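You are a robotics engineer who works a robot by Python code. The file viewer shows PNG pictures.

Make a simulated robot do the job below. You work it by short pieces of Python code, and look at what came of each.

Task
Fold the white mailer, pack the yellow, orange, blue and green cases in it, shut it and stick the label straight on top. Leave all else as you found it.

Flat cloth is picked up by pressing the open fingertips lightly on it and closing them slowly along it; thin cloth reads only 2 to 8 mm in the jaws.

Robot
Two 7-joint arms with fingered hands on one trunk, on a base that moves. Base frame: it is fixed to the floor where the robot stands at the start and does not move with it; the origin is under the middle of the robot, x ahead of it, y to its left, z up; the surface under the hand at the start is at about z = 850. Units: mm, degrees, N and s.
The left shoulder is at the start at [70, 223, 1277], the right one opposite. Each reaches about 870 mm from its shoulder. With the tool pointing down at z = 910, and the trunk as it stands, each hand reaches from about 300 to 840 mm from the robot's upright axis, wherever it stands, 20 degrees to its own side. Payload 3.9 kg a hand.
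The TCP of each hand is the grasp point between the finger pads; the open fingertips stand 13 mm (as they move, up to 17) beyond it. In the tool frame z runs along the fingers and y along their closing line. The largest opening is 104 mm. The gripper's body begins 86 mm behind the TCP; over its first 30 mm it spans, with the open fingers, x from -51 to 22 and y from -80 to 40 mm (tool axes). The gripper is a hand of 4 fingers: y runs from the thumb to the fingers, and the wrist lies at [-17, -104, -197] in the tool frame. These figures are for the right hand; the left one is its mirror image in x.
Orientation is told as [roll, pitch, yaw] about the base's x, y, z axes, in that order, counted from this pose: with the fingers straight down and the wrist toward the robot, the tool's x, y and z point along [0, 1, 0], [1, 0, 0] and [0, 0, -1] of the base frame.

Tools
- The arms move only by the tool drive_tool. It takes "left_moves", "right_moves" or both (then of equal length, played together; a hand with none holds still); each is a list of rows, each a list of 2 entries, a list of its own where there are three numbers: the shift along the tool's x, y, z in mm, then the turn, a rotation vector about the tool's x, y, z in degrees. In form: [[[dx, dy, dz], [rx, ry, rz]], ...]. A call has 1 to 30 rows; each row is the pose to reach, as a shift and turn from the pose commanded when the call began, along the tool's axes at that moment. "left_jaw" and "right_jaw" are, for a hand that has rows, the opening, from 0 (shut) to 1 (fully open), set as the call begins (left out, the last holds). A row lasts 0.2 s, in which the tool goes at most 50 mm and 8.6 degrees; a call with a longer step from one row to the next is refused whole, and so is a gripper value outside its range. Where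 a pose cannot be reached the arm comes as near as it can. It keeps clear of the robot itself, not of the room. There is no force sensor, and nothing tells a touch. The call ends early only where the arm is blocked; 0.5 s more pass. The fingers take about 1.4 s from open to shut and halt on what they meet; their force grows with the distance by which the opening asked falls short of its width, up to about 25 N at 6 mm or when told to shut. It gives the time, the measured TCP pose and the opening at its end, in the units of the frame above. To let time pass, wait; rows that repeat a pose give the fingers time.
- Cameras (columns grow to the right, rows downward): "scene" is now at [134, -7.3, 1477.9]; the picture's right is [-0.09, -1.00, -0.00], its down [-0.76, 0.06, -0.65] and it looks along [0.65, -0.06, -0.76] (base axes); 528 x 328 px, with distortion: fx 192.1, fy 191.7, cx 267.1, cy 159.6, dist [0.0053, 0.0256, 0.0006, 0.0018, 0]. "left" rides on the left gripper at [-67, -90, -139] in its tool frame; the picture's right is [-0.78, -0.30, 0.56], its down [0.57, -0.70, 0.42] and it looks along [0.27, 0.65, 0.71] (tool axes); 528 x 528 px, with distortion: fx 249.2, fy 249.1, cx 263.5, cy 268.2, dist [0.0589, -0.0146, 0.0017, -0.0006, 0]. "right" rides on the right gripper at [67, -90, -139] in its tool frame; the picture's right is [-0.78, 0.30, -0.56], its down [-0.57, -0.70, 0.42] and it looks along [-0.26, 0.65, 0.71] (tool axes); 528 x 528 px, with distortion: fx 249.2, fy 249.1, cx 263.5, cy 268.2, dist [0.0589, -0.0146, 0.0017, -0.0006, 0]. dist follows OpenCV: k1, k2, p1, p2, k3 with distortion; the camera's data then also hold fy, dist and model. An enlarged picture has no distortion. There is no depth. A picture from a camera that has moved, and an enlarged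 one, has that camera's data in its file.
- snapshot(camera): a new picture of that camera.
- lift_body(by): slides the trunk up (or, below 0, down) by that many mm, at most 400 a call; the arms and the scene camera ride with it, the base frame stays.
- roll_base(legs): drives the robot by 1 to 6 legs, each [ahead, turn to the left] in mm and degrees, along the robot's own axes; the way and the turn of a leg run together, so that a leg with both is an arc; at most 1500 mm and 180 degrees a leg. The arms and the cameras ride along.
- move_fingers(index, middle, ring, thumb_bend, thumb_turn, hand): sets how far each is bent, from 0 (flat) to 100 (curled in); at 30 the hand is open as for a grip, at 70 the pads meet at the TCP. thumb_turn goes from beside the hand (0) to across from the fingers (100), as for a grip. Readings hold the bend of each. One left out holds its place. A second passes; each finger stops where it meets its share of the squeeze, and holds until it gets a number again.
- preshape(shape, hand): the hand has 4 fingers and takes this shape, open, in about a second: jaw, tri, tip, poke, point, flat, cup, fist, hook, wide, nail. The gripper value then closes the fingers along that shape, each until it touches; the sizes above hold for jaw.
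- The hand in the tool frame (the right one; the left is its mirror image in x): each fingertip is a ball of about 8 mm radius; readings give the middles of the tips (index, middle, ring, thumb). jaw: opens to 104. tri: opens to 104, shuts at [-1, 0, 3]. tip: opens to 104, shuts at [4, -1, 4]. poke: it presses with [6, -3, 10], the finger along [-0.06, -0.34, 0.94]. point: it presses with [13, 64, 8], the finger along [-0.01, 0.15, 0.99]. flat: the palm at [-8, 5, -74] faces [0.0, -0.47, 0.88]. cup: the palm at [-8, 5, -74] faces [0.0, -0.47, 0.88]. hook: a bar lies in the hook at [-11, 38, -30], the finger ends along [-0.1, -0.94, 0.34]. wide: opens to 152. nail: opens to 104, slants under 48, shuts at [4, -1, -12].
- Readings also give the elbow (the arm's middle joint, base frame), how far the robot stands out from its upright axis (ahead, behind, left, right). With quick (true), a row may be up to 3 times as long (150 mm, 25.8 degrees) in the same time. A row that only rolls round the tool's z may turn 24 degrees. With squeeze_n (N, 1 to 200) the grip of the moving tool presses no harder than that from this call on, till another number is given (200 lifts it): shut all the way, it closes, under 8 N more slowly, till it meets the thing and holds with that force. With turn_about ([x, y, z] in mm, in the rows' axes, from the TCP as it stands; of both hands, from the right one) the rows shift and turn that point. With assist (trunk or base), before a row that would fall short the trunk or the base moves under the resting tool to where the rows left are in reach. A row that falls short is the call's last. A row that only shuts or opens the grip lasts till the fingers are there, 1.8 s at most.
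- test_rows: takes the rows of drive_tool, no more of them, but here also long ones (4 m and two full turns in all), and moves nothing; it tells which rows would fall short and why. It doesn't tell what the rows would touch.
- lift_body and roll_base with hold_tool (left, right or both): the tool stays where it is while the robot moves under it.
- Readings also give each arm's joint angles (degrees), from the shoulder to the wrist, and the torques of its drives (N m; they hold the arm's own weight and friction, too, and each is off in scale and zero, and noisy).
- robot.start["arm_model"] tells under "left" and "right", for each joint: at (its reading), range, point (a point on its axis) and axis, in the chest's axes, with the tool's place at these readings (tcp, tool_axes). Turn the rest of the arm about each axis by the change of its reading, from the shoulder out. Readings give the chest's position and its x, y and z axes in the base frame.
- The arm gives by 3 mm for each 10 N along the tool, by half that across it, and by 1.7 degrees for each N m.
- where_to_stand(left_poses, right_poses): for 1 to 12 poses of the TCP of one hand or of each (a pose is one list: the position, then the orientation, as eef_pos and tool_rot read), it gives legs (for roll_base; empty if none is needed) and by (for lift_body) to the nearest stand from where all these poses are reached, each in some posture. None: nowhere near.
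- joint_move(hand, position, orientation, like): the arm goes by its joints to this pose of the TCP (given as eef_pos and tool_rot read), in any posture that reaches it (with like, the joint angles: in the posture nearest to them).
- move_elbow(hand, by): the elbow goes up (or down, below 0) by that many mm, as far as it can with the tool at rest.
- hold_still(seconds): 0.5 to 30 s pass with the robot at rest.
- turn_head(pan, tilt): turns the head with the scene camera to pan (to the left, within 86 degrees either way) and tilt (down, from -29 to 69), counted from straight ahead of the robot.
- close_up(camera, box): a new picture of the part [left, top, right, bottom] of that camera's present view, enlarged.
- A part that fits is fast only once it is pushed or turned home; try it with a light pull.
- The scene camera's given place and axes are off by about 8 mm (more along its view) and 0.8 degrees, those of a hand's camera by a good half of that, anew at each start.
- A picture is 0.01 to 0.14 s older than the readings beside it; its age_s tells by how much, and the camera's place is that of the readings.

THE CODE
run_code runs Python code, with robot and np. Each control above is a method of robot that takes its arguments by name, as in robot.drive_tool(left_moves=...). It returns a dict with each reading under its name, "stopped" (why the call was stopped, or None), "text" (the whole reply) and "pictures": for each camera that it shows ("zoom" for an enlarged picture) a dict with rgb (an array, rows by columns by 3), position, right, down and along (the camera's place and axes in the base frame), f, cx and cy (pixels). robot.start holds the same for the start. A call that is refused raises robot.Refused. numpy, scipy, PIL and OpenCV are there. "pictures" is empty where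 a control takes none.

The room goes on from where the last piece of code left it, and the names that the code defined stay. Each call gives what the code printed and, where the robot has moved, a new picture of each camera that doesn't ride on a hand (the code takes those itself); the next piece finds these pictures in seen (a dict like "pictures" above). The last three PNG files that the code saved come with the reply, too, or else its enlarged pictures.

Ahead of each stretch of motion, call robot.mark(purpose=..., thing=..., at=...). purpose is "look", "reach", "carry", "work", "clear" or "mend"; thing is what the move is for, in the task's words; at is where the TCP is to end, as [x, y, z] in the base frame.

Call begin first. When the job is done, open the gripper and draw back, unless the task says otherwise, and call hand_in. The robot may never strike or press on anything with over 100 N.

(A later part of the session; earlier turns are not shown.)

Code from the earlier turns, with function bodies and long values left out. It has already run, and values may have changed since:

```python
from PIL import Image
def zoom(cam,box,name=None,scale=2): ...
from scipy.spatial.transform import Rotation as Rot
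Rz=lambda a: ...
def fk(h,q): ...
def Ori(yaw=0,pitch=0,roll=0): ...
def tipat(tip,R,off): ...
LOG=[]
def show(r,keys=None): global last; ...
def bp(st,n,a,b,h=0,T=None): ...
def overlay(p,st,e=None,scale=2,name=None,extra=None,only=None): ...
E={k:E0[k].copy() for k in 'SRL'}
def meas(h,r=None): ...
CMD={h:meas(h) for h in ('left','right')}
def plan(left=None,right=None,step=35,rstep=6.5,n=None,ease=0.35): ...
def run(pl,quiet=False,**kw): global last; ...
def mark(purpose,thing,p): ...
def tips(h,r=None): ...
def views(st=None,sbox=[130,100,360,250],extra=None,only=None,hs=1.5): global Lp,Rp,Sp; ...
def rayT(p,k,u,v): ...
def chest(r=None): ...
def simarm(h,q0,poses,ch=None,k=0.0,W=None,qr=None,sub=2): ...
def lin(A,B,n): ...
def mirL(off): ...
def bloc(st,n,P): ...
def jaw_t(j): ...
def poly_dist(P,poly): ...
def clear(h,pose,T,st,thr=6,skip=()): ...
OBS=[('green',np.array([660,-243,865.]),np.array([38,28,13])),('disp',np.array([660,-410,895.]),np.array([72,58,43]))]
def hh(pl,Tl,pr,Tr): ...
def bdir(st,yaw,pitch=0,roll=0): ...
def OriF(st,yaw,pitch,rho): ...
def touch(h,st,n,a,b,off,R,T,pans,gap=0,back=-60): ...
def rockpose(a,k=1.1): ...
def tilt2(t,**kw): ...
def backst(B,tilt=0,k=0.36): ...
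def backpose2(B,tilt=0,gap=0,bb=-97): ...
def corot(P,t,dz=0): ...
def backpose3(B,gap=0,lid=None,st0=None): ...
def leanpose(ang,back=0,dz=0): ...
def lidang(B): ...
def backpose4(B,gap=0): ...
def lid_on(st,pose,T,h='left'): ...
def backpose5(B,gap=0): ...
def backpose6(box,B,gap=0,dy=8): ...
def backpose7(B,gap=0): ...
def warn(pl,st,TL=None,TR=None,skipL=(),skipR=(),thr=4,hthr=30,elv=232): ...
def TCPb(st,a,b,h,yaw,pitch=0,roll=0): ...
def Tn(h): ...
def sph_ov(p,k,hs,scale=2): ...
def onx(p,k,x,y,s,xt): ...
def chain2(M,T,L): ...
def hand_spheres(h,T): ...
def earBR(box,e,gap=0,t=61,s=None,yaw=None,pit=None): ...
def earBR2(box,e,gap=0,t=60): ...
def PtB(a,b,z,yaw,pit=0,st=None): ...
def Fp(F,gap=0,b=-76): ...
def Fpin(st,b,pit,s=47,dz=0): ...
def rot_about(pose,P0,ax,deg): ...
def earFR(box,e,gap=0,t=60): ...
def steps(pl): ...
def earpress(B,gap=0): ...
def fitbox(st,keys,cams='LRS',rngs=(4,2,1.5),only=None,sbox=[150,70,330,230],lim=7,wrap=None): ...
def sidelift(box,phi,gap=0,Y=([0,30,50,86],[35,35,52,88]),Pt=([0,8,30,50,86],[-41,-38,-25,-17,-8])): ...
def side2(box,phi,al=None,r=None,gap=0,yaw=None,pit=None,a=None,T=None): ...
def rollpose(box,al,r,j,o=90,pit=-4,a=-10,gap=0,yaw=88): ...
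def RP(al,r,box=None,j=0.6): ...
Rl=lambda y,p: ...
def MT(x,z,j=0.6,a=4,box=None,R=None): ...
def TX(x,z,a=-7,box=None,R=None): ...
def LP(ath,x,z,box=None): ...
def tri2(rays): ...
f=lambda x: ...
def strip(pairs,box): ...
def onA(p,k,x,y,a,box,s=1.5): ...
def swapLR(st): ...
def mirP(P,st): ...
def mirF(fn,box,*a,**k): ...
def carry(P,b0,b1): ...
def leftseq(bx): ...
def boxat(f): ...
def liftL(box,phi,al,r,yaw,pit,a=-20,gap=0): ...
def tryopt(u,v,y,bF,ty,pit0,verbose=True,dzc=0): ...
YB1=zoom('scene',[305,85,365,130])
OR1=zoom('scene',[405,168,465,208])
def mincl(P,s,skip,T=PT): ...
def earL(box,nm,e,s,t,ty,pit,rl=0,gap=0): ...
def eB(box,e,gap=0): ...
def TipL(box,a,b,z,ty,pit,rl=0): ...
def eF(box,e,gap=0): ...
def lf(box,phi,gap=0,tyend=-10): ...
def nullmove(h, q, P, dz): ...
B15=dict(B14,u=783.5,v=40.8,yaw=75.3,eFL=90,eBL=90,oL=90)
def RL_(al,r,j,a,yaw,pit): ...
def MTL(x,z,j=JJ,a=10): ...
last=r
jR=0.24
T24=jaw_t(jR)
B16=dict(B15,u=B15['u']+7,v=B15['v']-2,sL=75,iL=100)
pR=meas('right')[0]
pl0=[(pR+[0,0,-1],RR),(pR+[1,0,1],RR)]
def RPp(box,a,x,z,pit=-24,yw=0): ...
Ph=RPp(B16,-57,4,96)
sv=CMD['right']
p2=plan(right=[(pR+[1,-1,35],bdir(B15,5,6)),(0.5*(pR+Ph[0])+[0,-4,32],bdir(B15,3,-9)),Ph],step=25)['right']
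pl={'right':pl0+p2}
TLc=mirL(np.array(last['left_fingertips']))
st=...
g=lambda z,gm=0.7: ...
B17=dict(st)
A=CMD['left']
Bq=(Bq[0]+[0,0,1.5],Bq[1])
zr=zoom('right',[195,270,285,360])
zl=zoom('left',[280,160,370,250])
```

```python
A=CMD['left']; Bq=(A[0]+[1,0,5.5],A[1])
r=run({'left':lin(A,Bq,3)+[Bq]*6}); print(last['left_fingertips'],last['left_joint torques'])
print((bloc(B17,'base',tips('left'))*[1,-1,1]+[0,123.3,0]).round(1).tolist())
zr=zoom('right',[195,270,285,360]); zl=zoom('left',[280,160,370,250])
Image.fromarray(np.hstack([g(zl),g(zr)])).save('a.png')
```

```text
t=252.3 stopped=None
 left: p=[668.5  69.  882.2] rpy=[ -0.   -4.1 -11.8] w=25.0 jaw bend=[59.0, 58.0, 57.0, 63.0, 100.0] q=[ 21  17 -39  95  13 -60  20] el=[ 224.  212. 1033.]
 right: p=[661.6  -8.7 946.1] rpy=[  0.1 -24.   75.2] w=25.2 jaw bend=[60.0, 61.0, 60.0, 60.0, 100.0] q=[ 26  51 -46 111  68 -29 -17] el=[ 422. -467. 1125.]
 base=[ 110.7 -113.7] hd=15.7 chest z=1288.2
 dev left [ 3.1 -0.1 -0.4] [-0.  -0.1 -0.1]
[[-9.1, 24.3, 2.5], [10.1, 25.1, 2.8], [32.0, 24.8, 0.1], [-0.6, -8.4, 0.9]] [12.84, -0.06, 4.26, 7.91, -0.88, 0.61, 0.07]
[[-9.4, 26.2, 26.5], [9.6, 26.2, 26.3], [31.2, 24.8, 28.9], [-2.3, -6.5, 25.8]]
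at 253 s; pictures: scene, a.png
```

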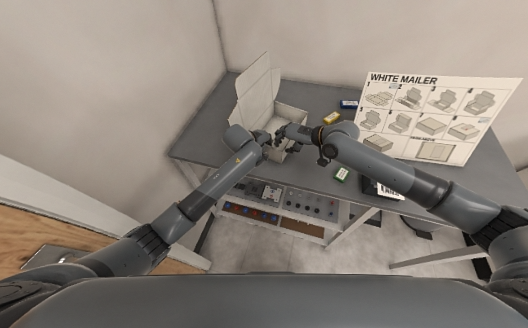

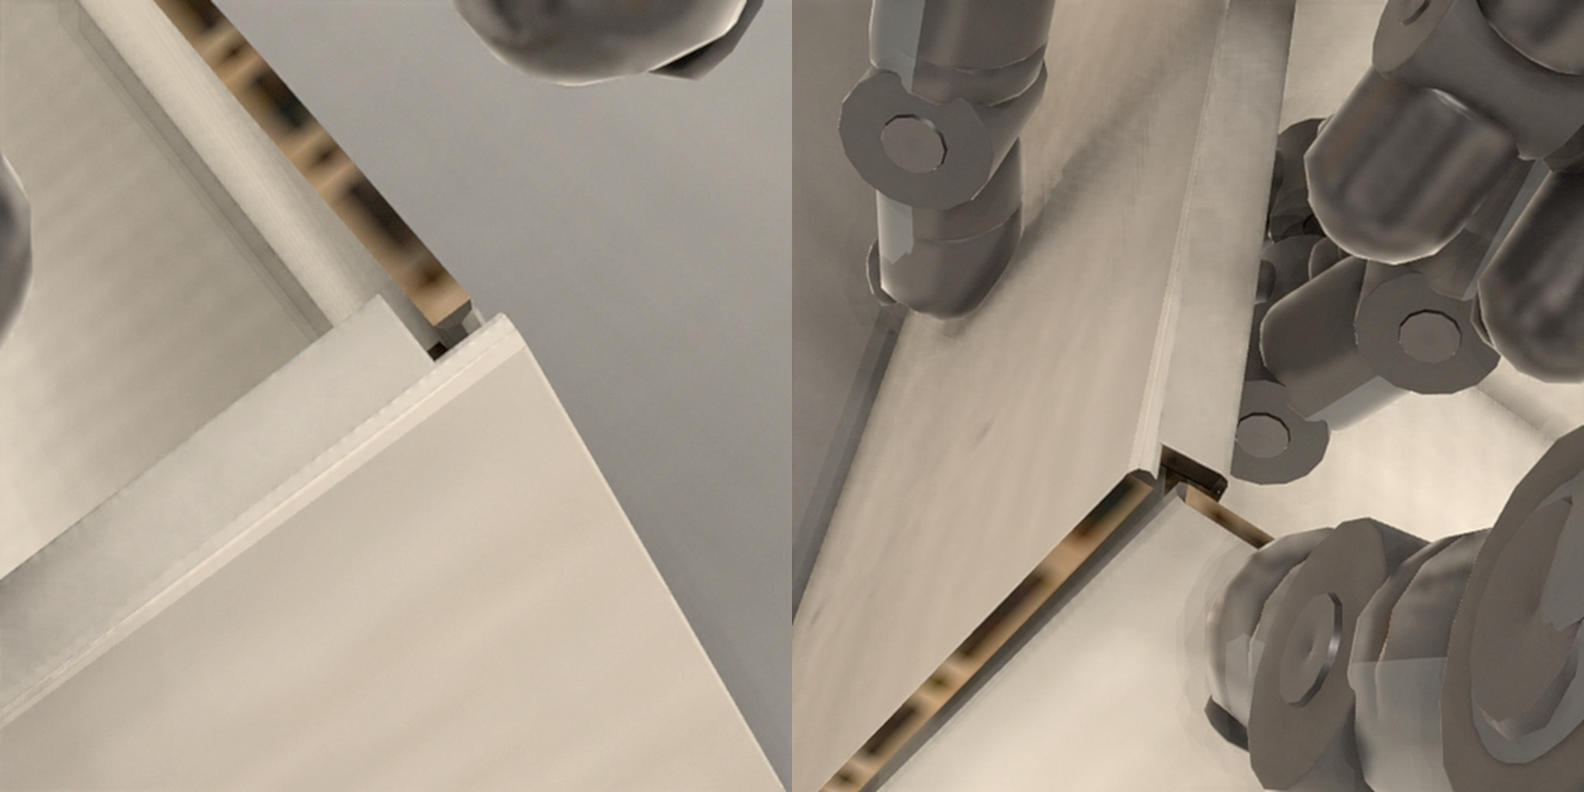

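```python
r=robot.hold_still(seconds=1.5); show(r); print(last['left_fingertips'],last['left_joint torques'])
print((bloc(B17,'base',tips('left'))*[1,-1,1]+[0,123.3,0]).round(1).tolist())
zr=zoom('right',[195,270,285,360]); zl=zoom('left',[280,160,370,250])
Image.fromarray(np.hstack([g(zl),g(zr)])).save('a.png')
```

```text
t=254.3 stopped=None
 left: p=[668.2  69.  882.1] rpy=[ -0.1  -3.8 -11.7] w=21.1 jaw bend=[60.0, 60.0, 58.0, 65.0, 100.0] q=[ 21  17 -39  95  13 -60  20] el=[ 224.  212. 1033.]
 right: p=[661.4  -8.6 946.2] rpy=[  0.1 -24.   75.2] w=25.2 jaw bend=[60.0, 61.0, 60.0, 60.0, 100.0] q=[ 26  51 -46 111  68 -29 -17] el=[ 422. -467. 1125.]
 base=[ 110.7 -113.7] hd=15.7 chest z=1288.2
[[-9.6, 21.7, 3.1], [10.8, 22.5, 2.4], [32.9, 23.0, -0.5], [0.2, -6.9, 1.0]] [13.23, -0.3, 4.28, 8.11, -1.02, 0.71, 0.06]
[[-9.9, 23.5, 25.5], [10.2, 23.3, 26.2], [32.0, 22.7, 29.1], [-1.5, -5.2, 25.7]]
at 255 s; pictures: scene, a.png
```

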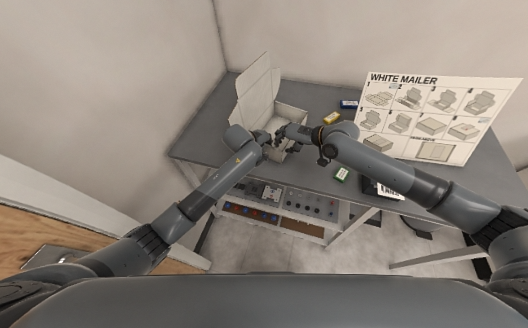

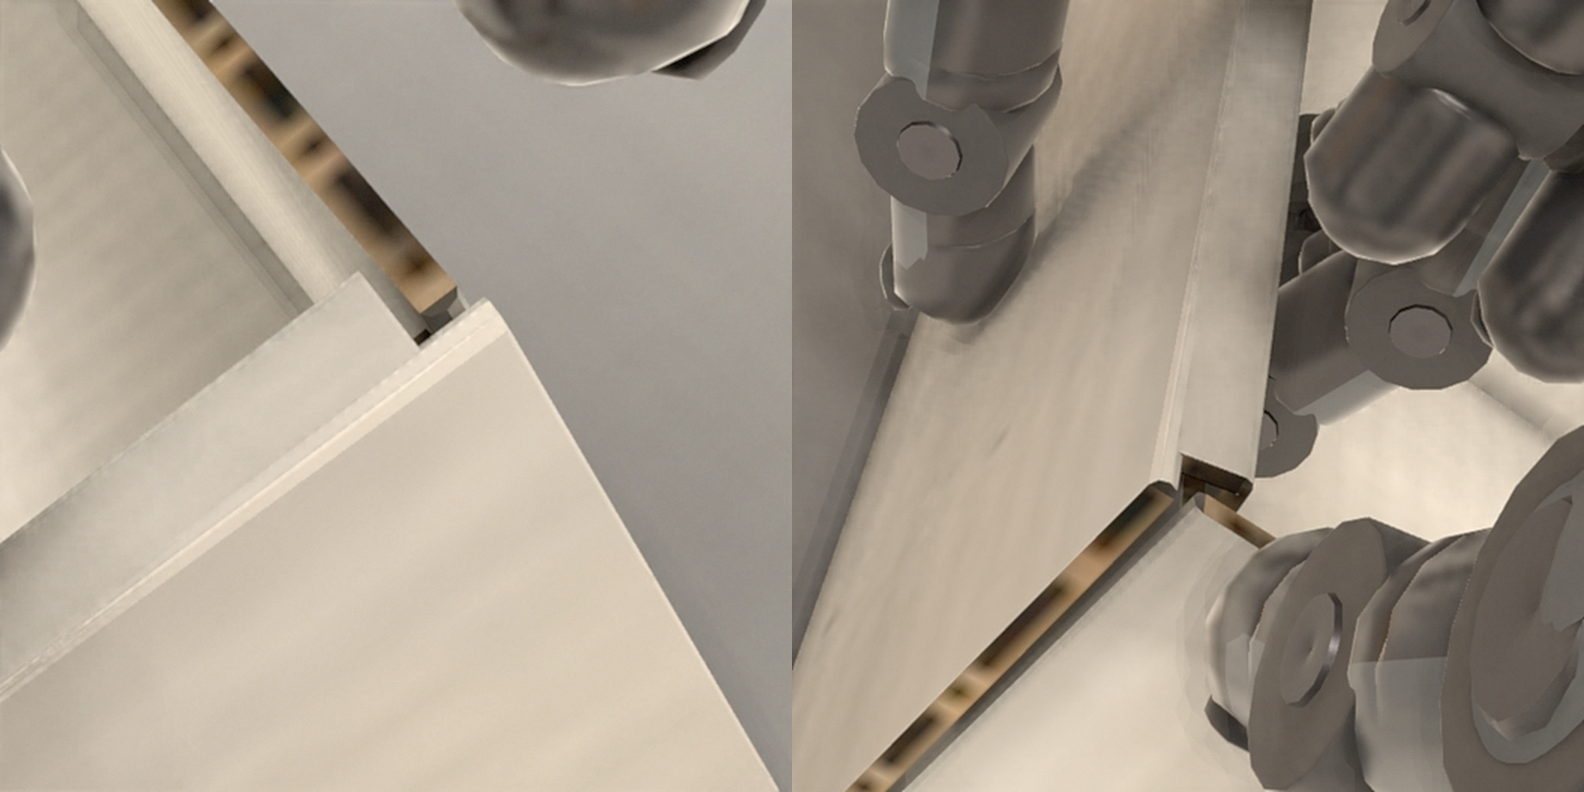

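```python
r=robot.hold_still(seconds=2.5); show(r); print(last['left_fingertips'],last['left_joint torques'])
print((bloc(B17,'base',tips('left'))*[1,-1,1]+[0,123.3,0]).round(1).tolist())
zr=zoom('right',[195,270,285,360]); zl=zoom('left',[280,160,370,250])
Image.fromarray(np.hstack([g(zl),g(zr)])).save('a.png')
```

```text
t=257.3 stopped=None
 left: p=[668.3  69.1 881.8] rpy=[ -0.1  -3.8 -11.9] w=15.8 jaw bend=[63.0, 62.0, 61.0, 74.0, 100.0] q=[ 21  17 -39  95  13 -60  20] el=[ 225.  214. 1035.]
 right: p=[661.5  -8.6 946.1] rpy=[  0.1 -24.   75.2] w=25.2 jaw bend=[60.0, 61.0, 60.0, 60.0, 100.0] q=[ 26  51 -46 111  68 -29 -17] el=[ 422. -467. 1125.]
 base=[ 110.7 -113.7] hd=15.7 chest z=1288.2
[[-7.9, 17.8, 3.1], [11.4, 20.1, 1.2], [31.3, 21.1, -0.9], [0.4, -0.9, -0.8]] [13.88, -0.91, 4.24, 8.17, -0.93, 0.63, 0.04]
[[-8.4, 19.6, 25.0], [10.8, 21.0, 27.0], [30.4, 21.0, 29.1], [-0.9, 0.6, 27.6]]
at 257 s; pictures: scene, a.png
```

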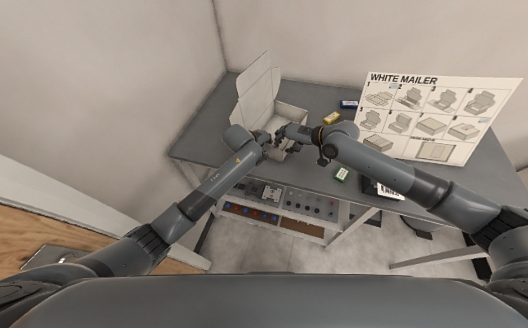

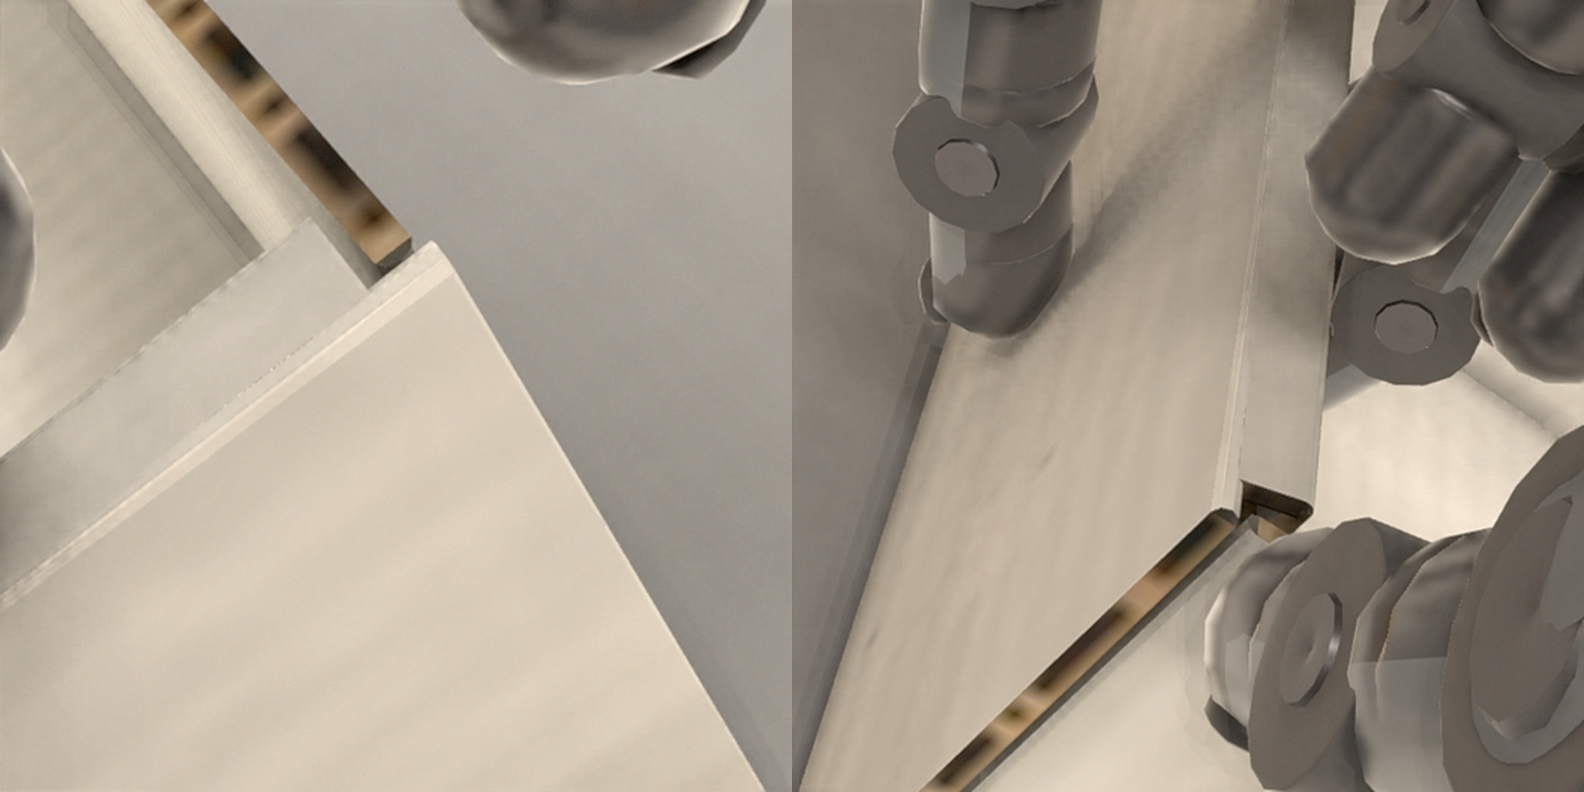

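```python
def stripL(pairs,box):
    out={}
    for nm,l,r_ in pairs:
        X,e=tri2([rayT(zl,'L',f(l[0]),f(l[1])),rayT(zr,'R',f(r_[0]-792),f(r_[1]))]); out[nm]=bloc(box,'base',X)[0]*[1,-1,1]+[0,123.3,0]; print(nm,out[nm].round(1),round(e,1))
    return out
f=lambda x:(x+.5)/1.5-.5
st=fitbox(dict(B17,u=B17['u']+6.5,v=B17['v']-1.5,sL=72,iL=108),['u','v','yaw','B'],only=['base','F','B','lid','dL','dR','oL','oR','tuck'],sbox=[170,60,340,210],rngs=(5,3,1.5),lim=8)
B18=dict(st)
o_=stripL([('in',(308,218),(1310,500)),('out',(370,288),(1242,480)),('o top',(450,255),(1216,508))],B18)
print((bloc(B18,'base',tips('right'))*[1,-1,1]+[0,123.3,0]).round(1).tolist())
print((bloc(B18,'base',tips('left'))*[1,-1,1]+[0,123.3,0]).round(1).tolist())
views(B18,sbox=[190,90,320,190],only=['base','sL','F'],extra=[np.array([tips('right')[0],tips('right')[0]-[0,0,20]])])
```

```text
{'u': 797.1, 'v': 41.3, 'yaw': 76.6, 'B': 85.2} [5, 30, 56] 0.14
in [-77.    4.4  77.6] 0.1
out [-77.3  -1.5  75.7] 0.0
o top [-81.5  -3.1  75.3] 0.2
[[-59.3, -3.2, 94.7], [-59.9, 15.9, 94.6], [-60.9, 35.6, 98.5], [-96.8, 3.9, 78.2]]
[[-10.0, 11.2, 25.0], [9.1, 12.8, 27.0], [28.7, 13.2, 29.1], [-2.3, -7.7, 27.6]]
at 257 s; pictures: a.png, b.png
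```

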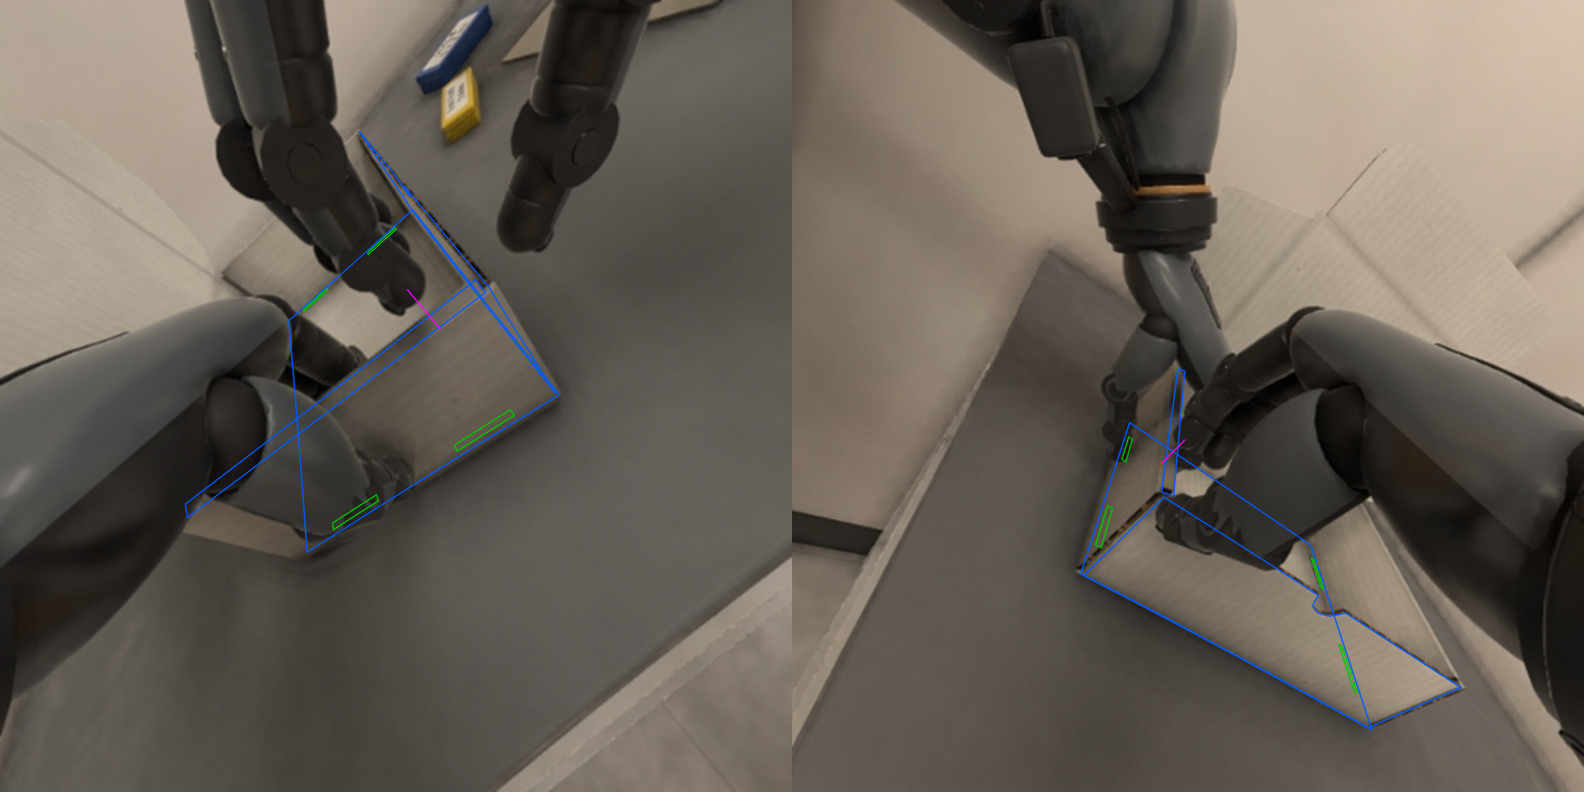

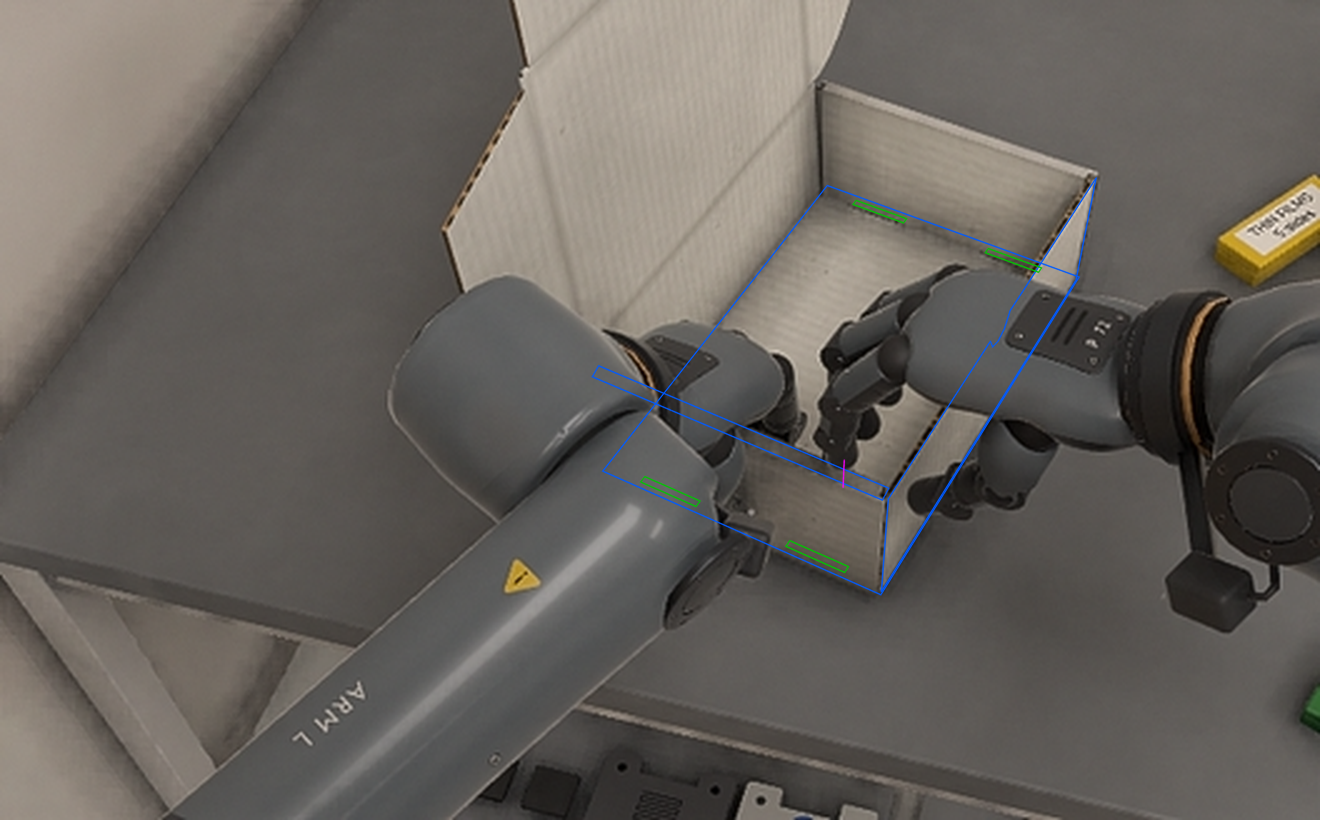

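```python
mark('work','left inner wall of the mailer',RPp(B18,-57,4,80)[0])
A=CMD['left']; r=run({'left':[(A[0]+[0,0,-2],A[1])]},squeeze_n=5,quiet=True)
cur=(bloc(B18,'base',CMD['right'][0]+CMD['right'][1]@T24[0])*[1,-1,1]+[0,123.3,0])[0]; act=(bloc(B18,'base',tips('right')[0])*[1,-1,1]+[0,123.3,0])[0]; print(cur.round(1),act.round(1))
dx=cur[1]-act[1]; Rk=CMD['right'][1]
def RQ(x,z,a=-57): return (tipat(bp(B18,'base',a,123.3-x-dx,z),Rk,T24[0]),Rk)
W=[RQ(1.5,92),RQ(3.6,86.5),RQ(3.7,82),RQ(4,78),RQ(4.4,74.5),RQ(4.6,71.5),RQ(4.8,69.5)]
r=run({'right':W}); print(last['right_joint torques'],last['left_fingertips'])
print((bloc(B18,'base',tips('right'))*[1,-1,1]+[0,123.3,0]).round(1).tolist())
zr=zoom('right',[220,285,275,340]); zl=zoom('left',[290,160,350,220])
Image.fromarray(np.hstack([g(zl),g(zr)])).save('a.png')
```

```text
dev left [1.6 0.7 0.8] [ 0.   0.2 -0.2]
[-58.1  -3.1  96. ] [-59.4  -3.2  94.7]
t=260.2 stopped=None
 left: p=[666.2  69.5 880.8] rpy=[  0.   -3.8 -11.9] w=13.6 jaw bend=[61.0, 61.0, 60.0, 74.0, 100.0] q=[ 21  17 -39  94  13 -60  20] el=[ 228.  214. 1033.]
 right: p=[670.6 -10.9 930.6] rpy=[ -0.1 -25.4  75.2] w=26.5 jaw bend=[60.0, 61.0, 60.0, 60.0, 100.0] q=[ 26  50 -47 107  73 -26 -23] el=[ 428. -456. 1123.]
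 base=[ 110.7 -113.7] hd=15.7 chest z=1288.2
 dev right [ 0.8 -2.  10.3] [ 1.3 -0.4 -0.1]
[6.45, 5.49, 2.87, 1.02, -0.72, -1.19, -0.17] [[-9.5, 20.1, 4.5], [11.5, 19.8, 2.6], [30.4, 21.3, 0.4], [0.1, -4.0, 0.6]]
[[-58.4, 5.2, 79.9], [-60.2, 25.2, 79.8], [-61.2, 44.8, 83.7], [-96.6, 13.1, 62.5]]
at 260 s; pictures: scene, a.png
```

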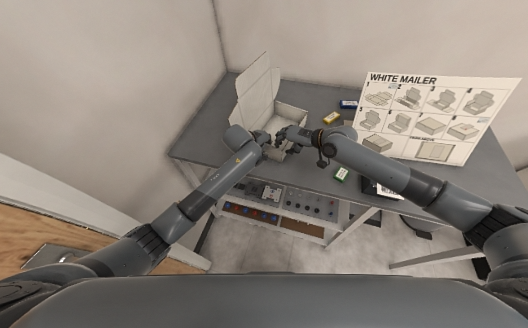

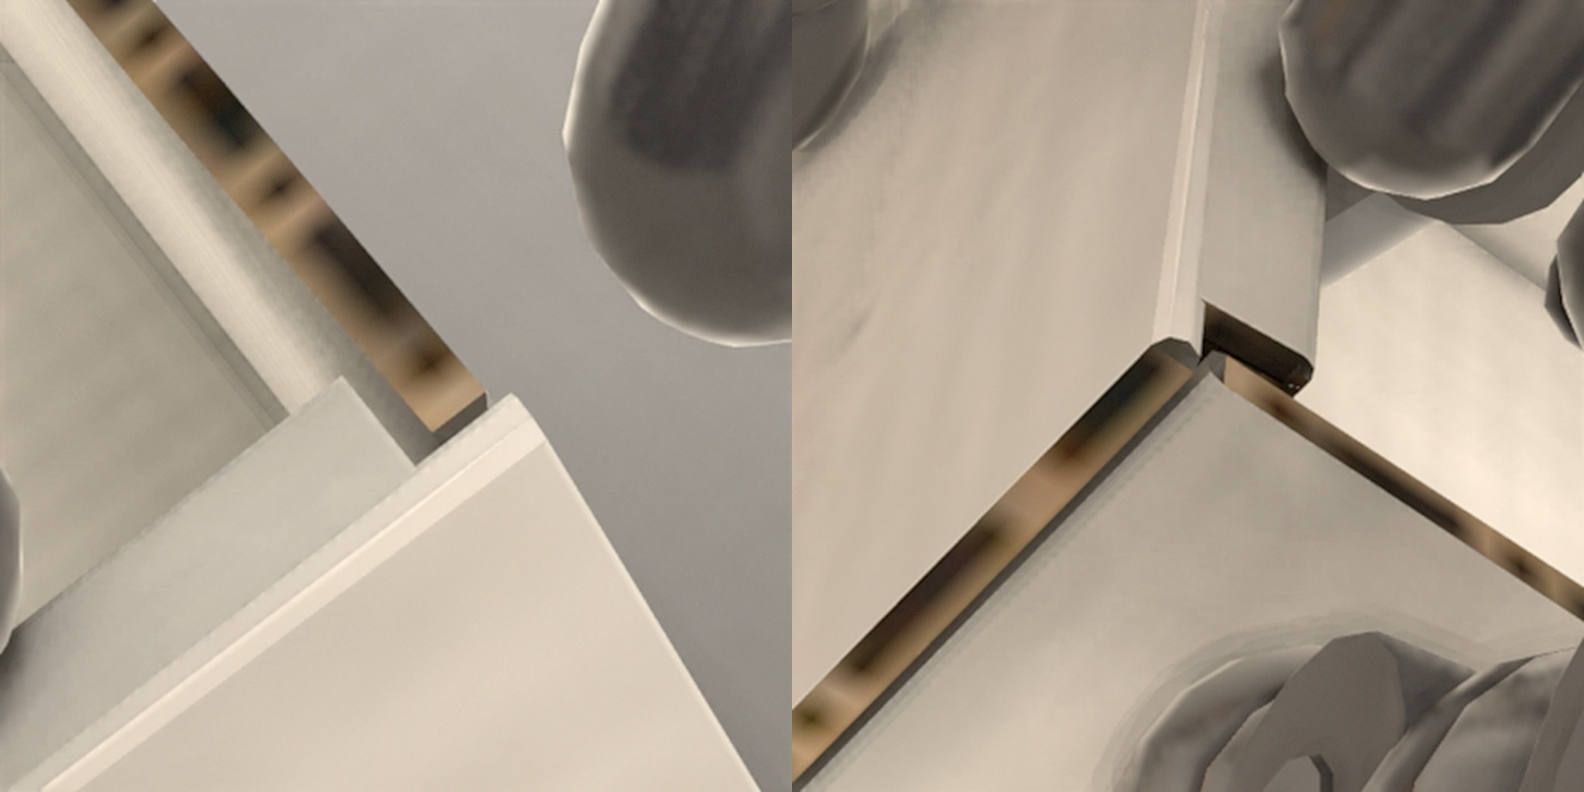

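```python
o_=stripL([('in',(345,377),(1305,358)),('out',(417,465),(1204,300))],B18); d=o_['in']-o_['out']; print(np.degrees(np.arctan2(d[2],d[1])))
def onAL(p,k,x,y,a,box): 
    X=onA(p,k,x,y,a,box); return np.array([X[0],246.6-X[1],X[2]])
for nm,pts in [('strip',[(1303-792,356),(1204-792,300)]),('F top',[(1580-792,592),(1228-792,355)])]:
    A_,B_=[onAL(zr,'R',x,y,-77.5,B18) for x,y in pts]; d=A_-B_; print(nm,A_.round(1),B_.round(1),round(np.degrees(np.arctan2(d[2],d[1])),1),round(np.hypot(d[1],d[2]),2))
```

```text
in [-76.3   3.2  74.2] 0.1
out [-76.4  -2.7  73.7] 0.3
4.6951127667608255
strip [-77.5   2.6  75.1] [-77.5  -3.   74.6] 4.5 5.7
F top [-77.5  22.3  72.5] [-77.5  -0.2  72.8] -0.7 22.48
at 260 s; pictures: none, as the robot has not moved
```

```python
def onZ(p,k,x,y,z,s):
    o,d=rayT(p,k,(x+.5)/s-.5,(y+.5)/s-.5); return o+d*(z-o[2])/d[2]
def case(p,k,s,top,pair):
    Bt=onZ(p,k,*pair[1],852.8,s)
    zs=np.arange(858,915,0.5); z=zs[np.argmin([np.linalg.norm(onZ(p,k,*pair[0],z,s)[:2]-Bt[:2]) for z in zs])]
    P=np.array([onZ(p,k,x,y,z,s) for x,y in top]); e=[P[(i+1)%4]-P[i] for i in range(4)]
    print('h',round(z-852.8,1),'centre',P.mean(0).round(1),'sides',[round(np.linalg.norm(x),1) for x in e],'dirs',[round(np.degrees(np.arctan2(x[1],x[0]))) for x in e]); print(P.round().tolist()); return P
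Ye=case(YB1,'S',2.5,[(667,470),(760,532),(548,680),(455,608)],[(548,680),(533,718)])
Bl=case(YB1,'S',2.5,[(765,267),(1097,279),(1122,386),(780,372)],[(780,372),(768,420)])
Og=case(OR1,'S',2,[(416,175),(768,331),(738,510),(368,343)],[(368,343),(313,378)])
print(OBS)
print('sheet foot',onZ(YB1,'S',827,625,853.5,2.5).round())
Sp=zoom('scene',[290,60,440,200]); overlay(Sp,None,E['S'],2.5,'b.png')
```

```text
h 13.2 centre [ 963.3 -176.   866. ] sides [np.float64(31.0), np.float64(83.8), np.float64(32.5), np.float64(82.3)] dirs [-126, 145, 52, -35]
[[1006.0, -187.0, 866.0], [988.0, -212.0, 866.0], [919.0, -165.0, 866.0], [939.0, -139.0, 866.0]]
h 15.7 centre [1081.5 -253.4  868.5] sides [np.float64(89.6), np.float64(44.9), np.float64(89.8), np.float64(44.4)] dirs [-79, -171, 101, 9]
[[1095.0, -206.0, 868.0], [1112.0, -294.0, 868.0], [1068.0, -301.0, 868.0], [1051.0, -213.0, 868.0]]
h 18.2 centre [ 677.9 -551.1  871. ] sides [np.float64(68.4), np.float64(49.1), np.float64(69.6), np.float64(50.0)] dirs [-108, 162, 72, -19]
[[712.0, -527.0, 871.0], [691.0, -592.0, 871.0], [644.0, -576.0, 871.0], [665.0, -510.0, 871.0]]
[('green', array([ 650., -238.,  865.]), array([35, 29, 13])), ('disp', array([ 655., -390.,  895.]), array([70, 84, 43]))]
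sheet foot [ 972. -234.  854.]
at 260 s; pictures: b.png
```

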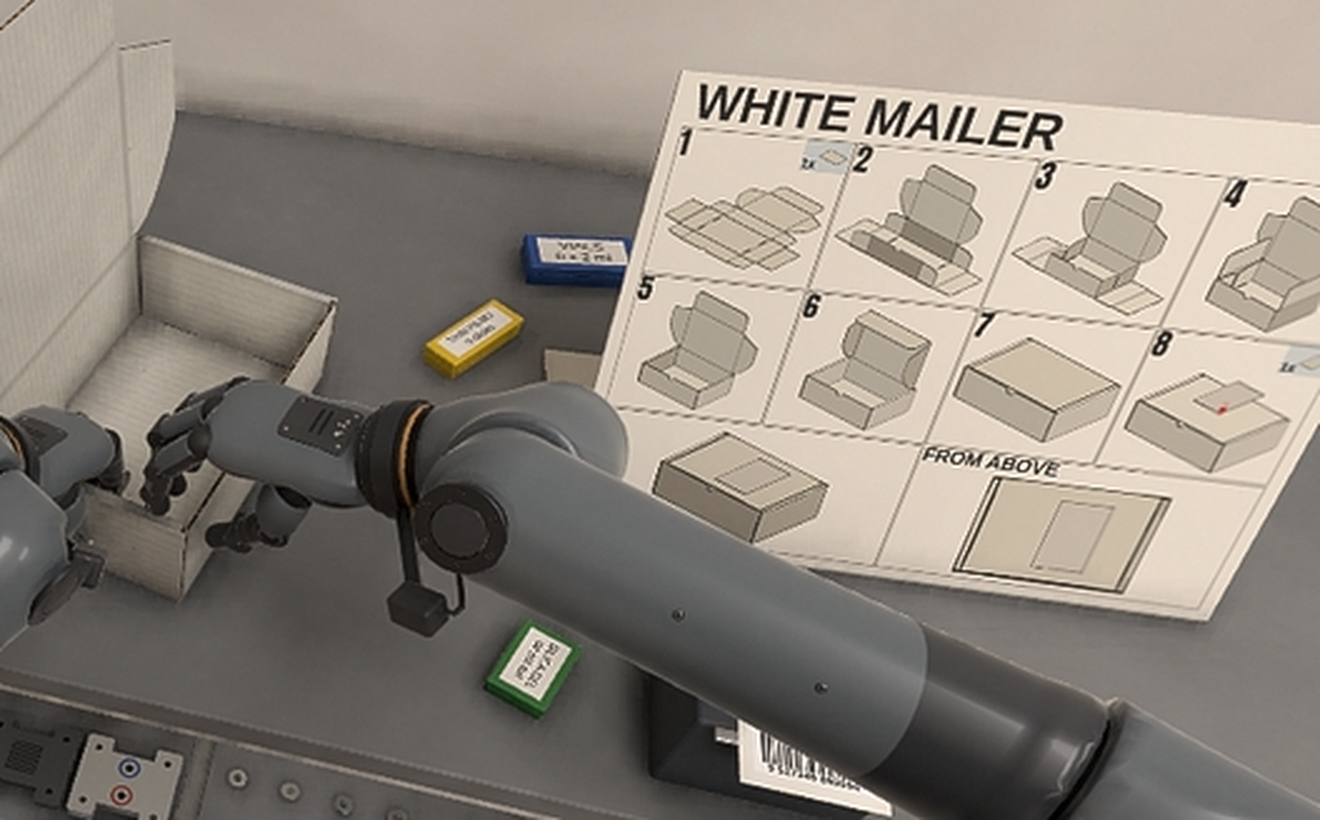

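```python
r201=[x for x in LOG if abs(x.get('time',0)-201.3)<0.05][0]
p_,R_=meas('right',r201); cam=p_+R_@np.array([67,-90,-139.])
for px,py in [(985,680),(900,692),(1075,720)]:
    x=((px-792)/1.5-263.5)/249.2; y=(py/1.5-268.2)/249.1; rr=x*x+y*y; x/=1+.0589*rr-.0146*rr*rr; y/=1+.0589*rr-.0146*rr*rr
    d=R_@(x*np.array([-.78,.30,-.56])+y*np.array([-.57,-.70,.42])+np.array([-.26,.65,.71]))
    for z in (100,200,300):
        X=cam+d*(z-cam[2])/d[2]; q=Rz(-15.7)@(X-[110.7,-113.7,0]); print(z,q[:2].round(),end=' | ')
    print()
print(robot.start['stands out'] if 'stands out' in robot.start else [k for k in robot.start])
def armcl(h,q,ch):
    c,Rc_=ch; t,Rc,P,A=fk(h,q); J=[c+Rc_@P[i] for i in (1,3,5)]
    S=[(J[0]+(J[1]-J[0])*f_,62) for f_ in np.linspace(0,1,6)]+[(J[1]+(J[2]-J[1])*f_,55-12*min(1,2*f_)) for f_ in np.linspace(0,1,12)]+[(J[2],62)]
    C=np.array([s[0] for s in S]); Rr_=np.array([s[1] for s in S])
    A_,B_,D_=np.array([785,-255,851.]),np.array([932,-241,1115.]),np.array([816,-668,857.])
    e1=(B_-A_)/np.linalg.norm(B_-A_); e2=(D_-A_)/np.linalg.norm(D_-A_); Q=C-A_
    near=A_+np.clip(Q@e1,0,303)[:,None]*e1+np.clip(Q@e2,0,415)[:,None]*e2
    return (np.linalg.norm(C-near,axis=1)-Rr_).min().round(),J[2].round()
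def stand(u,v,hd,dz=0): return (np.array([u,v,1286.+dz]),Rz(hd))
print(chest()[0].round(),np.degrees(np.arctan2(chest()[1][1,0],chest()[1][0,0])).round(1))
def tryseq(h,ch,W,q0=None,A=None):
    q=np.array(last[h+'_joint angles'] if q0 is None else q0); t,Rc,_,_=fk(h,q); A=(ch[0]+ch[1]@t,ch[1]@Rc)
    for nm,P,T in W:
        n=max(2,int(max(np.linalg.norm(P[0]-A[0])/30,np.degrees(Rot.from_matrix(P[1]@A[1].T).magnitude())/7)))
        o=simarm(h,q,lin(A,P,n),ch,k=0.01,sub=1); q=o[-1][0]; A=P
        print(f"   {nm:7s} q={q.round().astype(int)} el={o[-1][1].round()} e={o[-1][2]:.0f} sheet(arm)={armcl(h,q,ch)}",clear(h,P,T,None,12).get('sheet'))
    return q
J1=jaw_t(1)
for ch in [stand(320,-30,18),stand(345,-20,18)]:
    print(ch[0])
    tryseq('right',ch,[('mid',(np.array([760,-120,1020.]),Ori(10,0)),J1),('yel',(np.array([963,-176,866.]),Ori(-35,0)),J1),('box',(np.array([740,55,900.]),Ori(76,0)),J1),('mid',(np.array([860,-120,1000.]),Ori(-20,0)),J1),('blueL',(np.array([1081,-253,868.]),Ori(-80,0,12)),J1),('blueW',(np.array([1077,-228,868.]),Ori(10,-10,-28)),J1)])
```

```text
100 [229.  13.] | 200 [254.  29.] | 300 [280.  44.] | 
100 [200. 142.] | 200 [229. 144.] | 300 [258. 146.] | 
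100 [ 181. -187.] | 200 [ 212. -151.] | 300 [ 242. -114.] | 
[576.0, 235.0, 283.0, 436.0]
[ 109. -114. 1288.] 15.9
[ 320.  -30. 1286.]
   mid     q=[-14  49 -21 144   9 -90  55] el=[ 484. -432. 1089.] e=68 sheet(arm)=(np.float64(190.0), array([ 691., -166., 1175.])) None
   yel     q=[ 11  31 -24  94  -4 -85  80] el=[ 579. -321. 1042.] e=0 sheet(arm)=(np.float64(57.0), array([ 868., -130., 1063.])) None
   box     q=[ 17  49 -52 127  37 -56   9] el=[ 610. -379. 1096.] e=0 sheet(arm)=(np.float64(176.0), array([ 731.,  -50., 1097.])) None
   mid     q=[   8   38  -27  130    2 -105   74] el=[ 570. -358. 1056.] e=0 sheet(arm)=(np.float64(178.0), array([ 756., -100., 1197.])) None
   blueL   q=[ 34  25 -18  53  -6 -84 114] el=[ 672. -248. 1087.] e=0 sheet(arm)=(np.float64(12.0), array([1007., -160., 1057.])) None
   blueW   q=[ 23  44 -39  75  -6 -54  50] el=[ 637. -347. 1095.] e=0 sheet(arm)=(np.float64(-3.0), array([ 931., -175., 1029.])) None
[ 345.  -20. 1286.]
   mid     q=[-23  48 -19 144   5 -89  53] el=[ 467. -432. 1097.] e=108 sheet(arm)=(np.float64(169.0), array([ 699., -177., 1149.])) None
   yel     q=[  6  29 -22 100  -7 -86  78] el=[ 576. -315. 1032.] e=0 sheet(arm)=(np.float64(57.0), array([ 868., -130., 1063.])) None
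   box     q=[ 12  50 -51 131  33 -57   9] el=[ 614. -381. 1091.] e=0 sheet(arm)=(np.float64(174.0), array([ 731.,  -50., 1097.])) None
   mid     q=[   3   36  -26  134   -2 -106   72] el=[ 568. -351. 1047.] e=0 sheet(arm)=(np.float64(178.0), array([ 756., -100., 1197.])) None
   blueL   q=[ 28  24 -13  62  -9 -87 112] el=[ 672. -251. 1067.] e=0 sheet(arm)=(np.float64(10.0), array([1007., -160., 1057.])) None
   blueW   q=[ 17  45 -36  81  -8 -56  49] el=[ 640. -354. 1088.] e=0 sheet(arm)=(np.float64(-4.0), array([ 931., -175., 1029.])) None
at 260 s; pictures: none, as the robot has not moved
```

```python
pR=meas('right')[0]; RR=CMD['right'][1]; pL=CMD['left'][0]; RL=CMD['left'][1]
WR=[(pR+[0,0,3],RR),(pR+[6,-8,32],RR),(np.array([705,-55,985.]),Ori(62,-8))]
pr=plan(right=WR,step=22)['right']; n=len(pr)+2; pr=pr+[pr[-1]]*2
dl=bdir(B18,-90)@np.array([0,1,0])*6
plf=[(pL+dl*0.5,RL),(pL+dl,RL),(pL+dl,RL)]+lin((pL+dl,RL),(pL+dl+[0,0,85],RL),n-3)
pl={'left':plf,'right':pr}; steps(pl)
B19=dict(B18,sL=87,iL=93)
bad=warn(pl,B19,TL=jaw_t(.4),TR=[T24]+[jaw_t(.4)]*(n-1),hthr=8,skipL=('sL','iL','oL','eFL','eBL'),skipR=('sL','iL','oL','eFL','F'))
if bad==0:
    mark('clear','left wall of the mailer',plf[-1][0])
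    r=run(pl,left_jaw=0.4,right_jaw=0.4,squeeze_n=200)
    views(None,sbox=[170,80,340,200])
```

```text
left max step 14.2 0.0
right max step 17.8 5.7
left q [ 25.  18. -36. 103.  17. -72.  21.] el [ 247.  222. 1047.] max v 222 err 0 rows 9
right q [ 33.  54. -44. 111.  56. -49.   8.] el [ 451. -462. 1154.] max v -460 err 0 rows 9
t=262.5 stopped=None
 left: p=[672.2  69.4 964.9] rpy=[  0.   -3.8 -11.9] w=41.9 jaw bend=[54.0, 54.0, 54.0, 54.0, 100.0] q=[ 26  19 -36 103  18 -72  22] el=[ 250.  225. 1046.]
 right: p=[707.5 -56.1 985.4] rpy=[ 0.  -8.2 62.1] w=41.8 jaw bend=[54.0, 54.0, 54.0, 54.0, 100.0] q=[ 34  55 -45 112  56 -48   8] el=[ 454. -462. 1154.]
 base=[ 110.7 -113.7] hd=15.7 chest z=1285.4
 dev left [ 1.   1.7 -0.7] [ 0.   0.2 -0.2]
 dev right [ 2.5 -1.1  0.4] [ 0.2 -0.1  0.1]
at 263 s; pictures: scene, a.png, b.png
```

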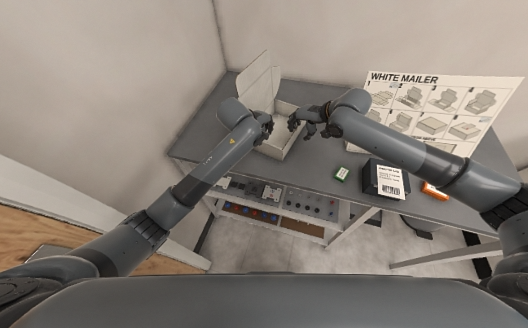

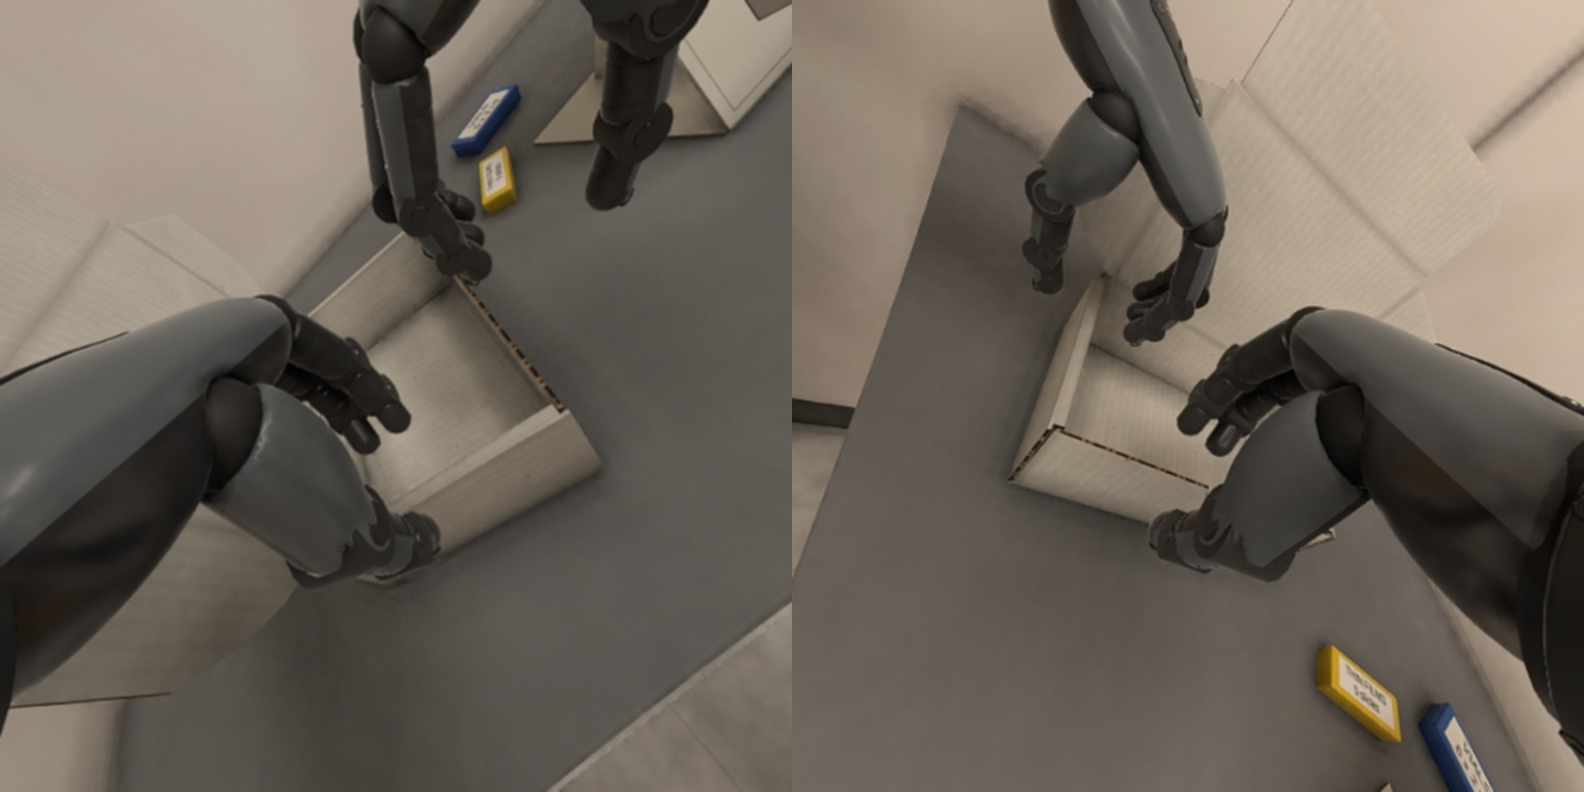

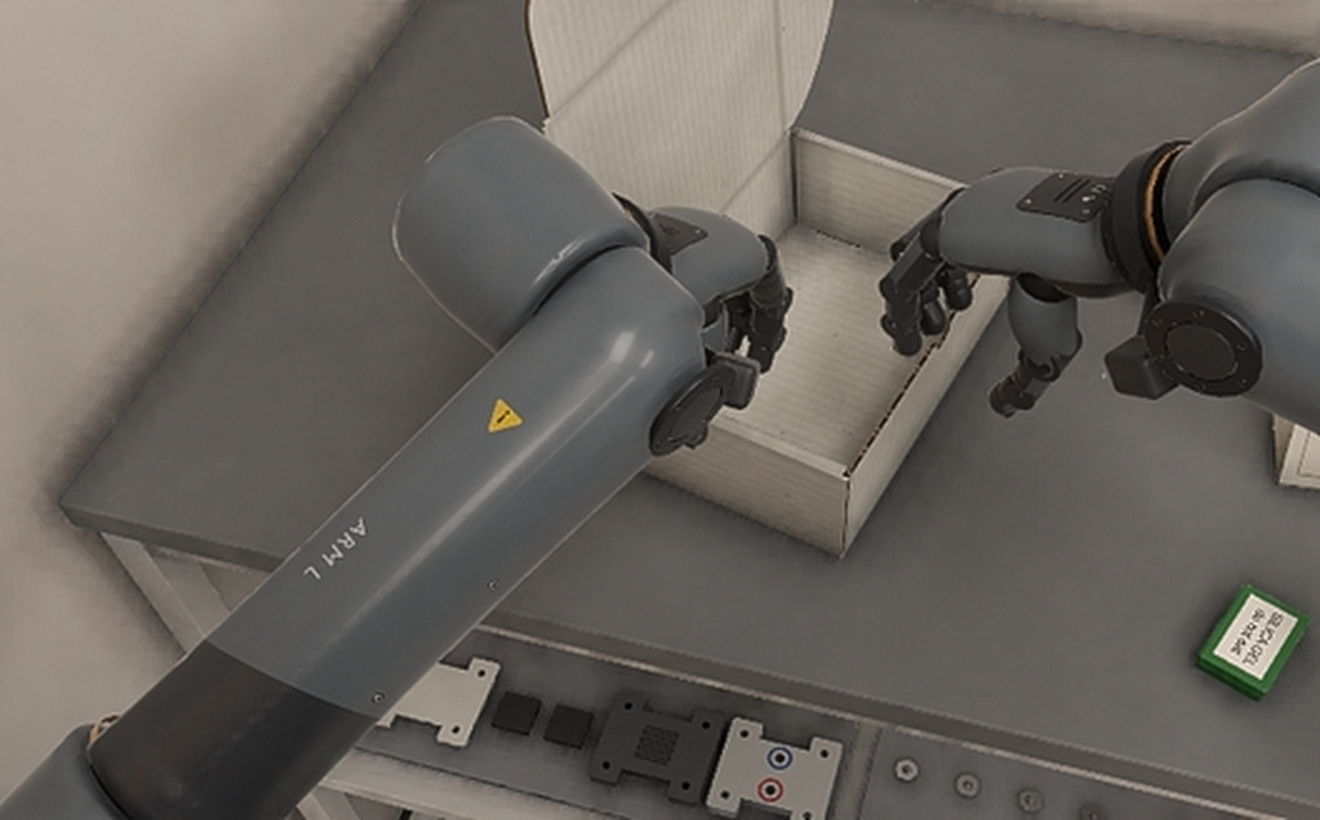

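```python
YL=zoom('left',[285,50,380,145]); YR=zoom('right',[340,420,445,525])
Image.fromarray(np.hstack([overlay(YL,None,E['L'],1.5),overlay(YR,None,E['R'],1.5)])).save('a.png')
zr=zoom('right',[140,215,250,325]); zl=zoom('left',[210,135,330,255])
Image.fromarray(np.hstack([g(zl),g(zr)])).save('b.png')
st=fitbox(B19,['u','v','yaw','B','lid','dL','dR'],only=['base','F','B','lid','dL','dR','oL','oR','tuck'],sbox=[170,40,340,210],rngs=(4,2,1.5),lim=8)
B20=dict(st)
```

```text
{'u': 799.9, 'v': 43.1, 'yaw': 76.9, 'B': 83.2, 'lid': 3.3, 'dL': 4.3, 'dR': 8.0} [6, 28, 50] 0.12
at 263 s; pictures: a.png, b.png
```

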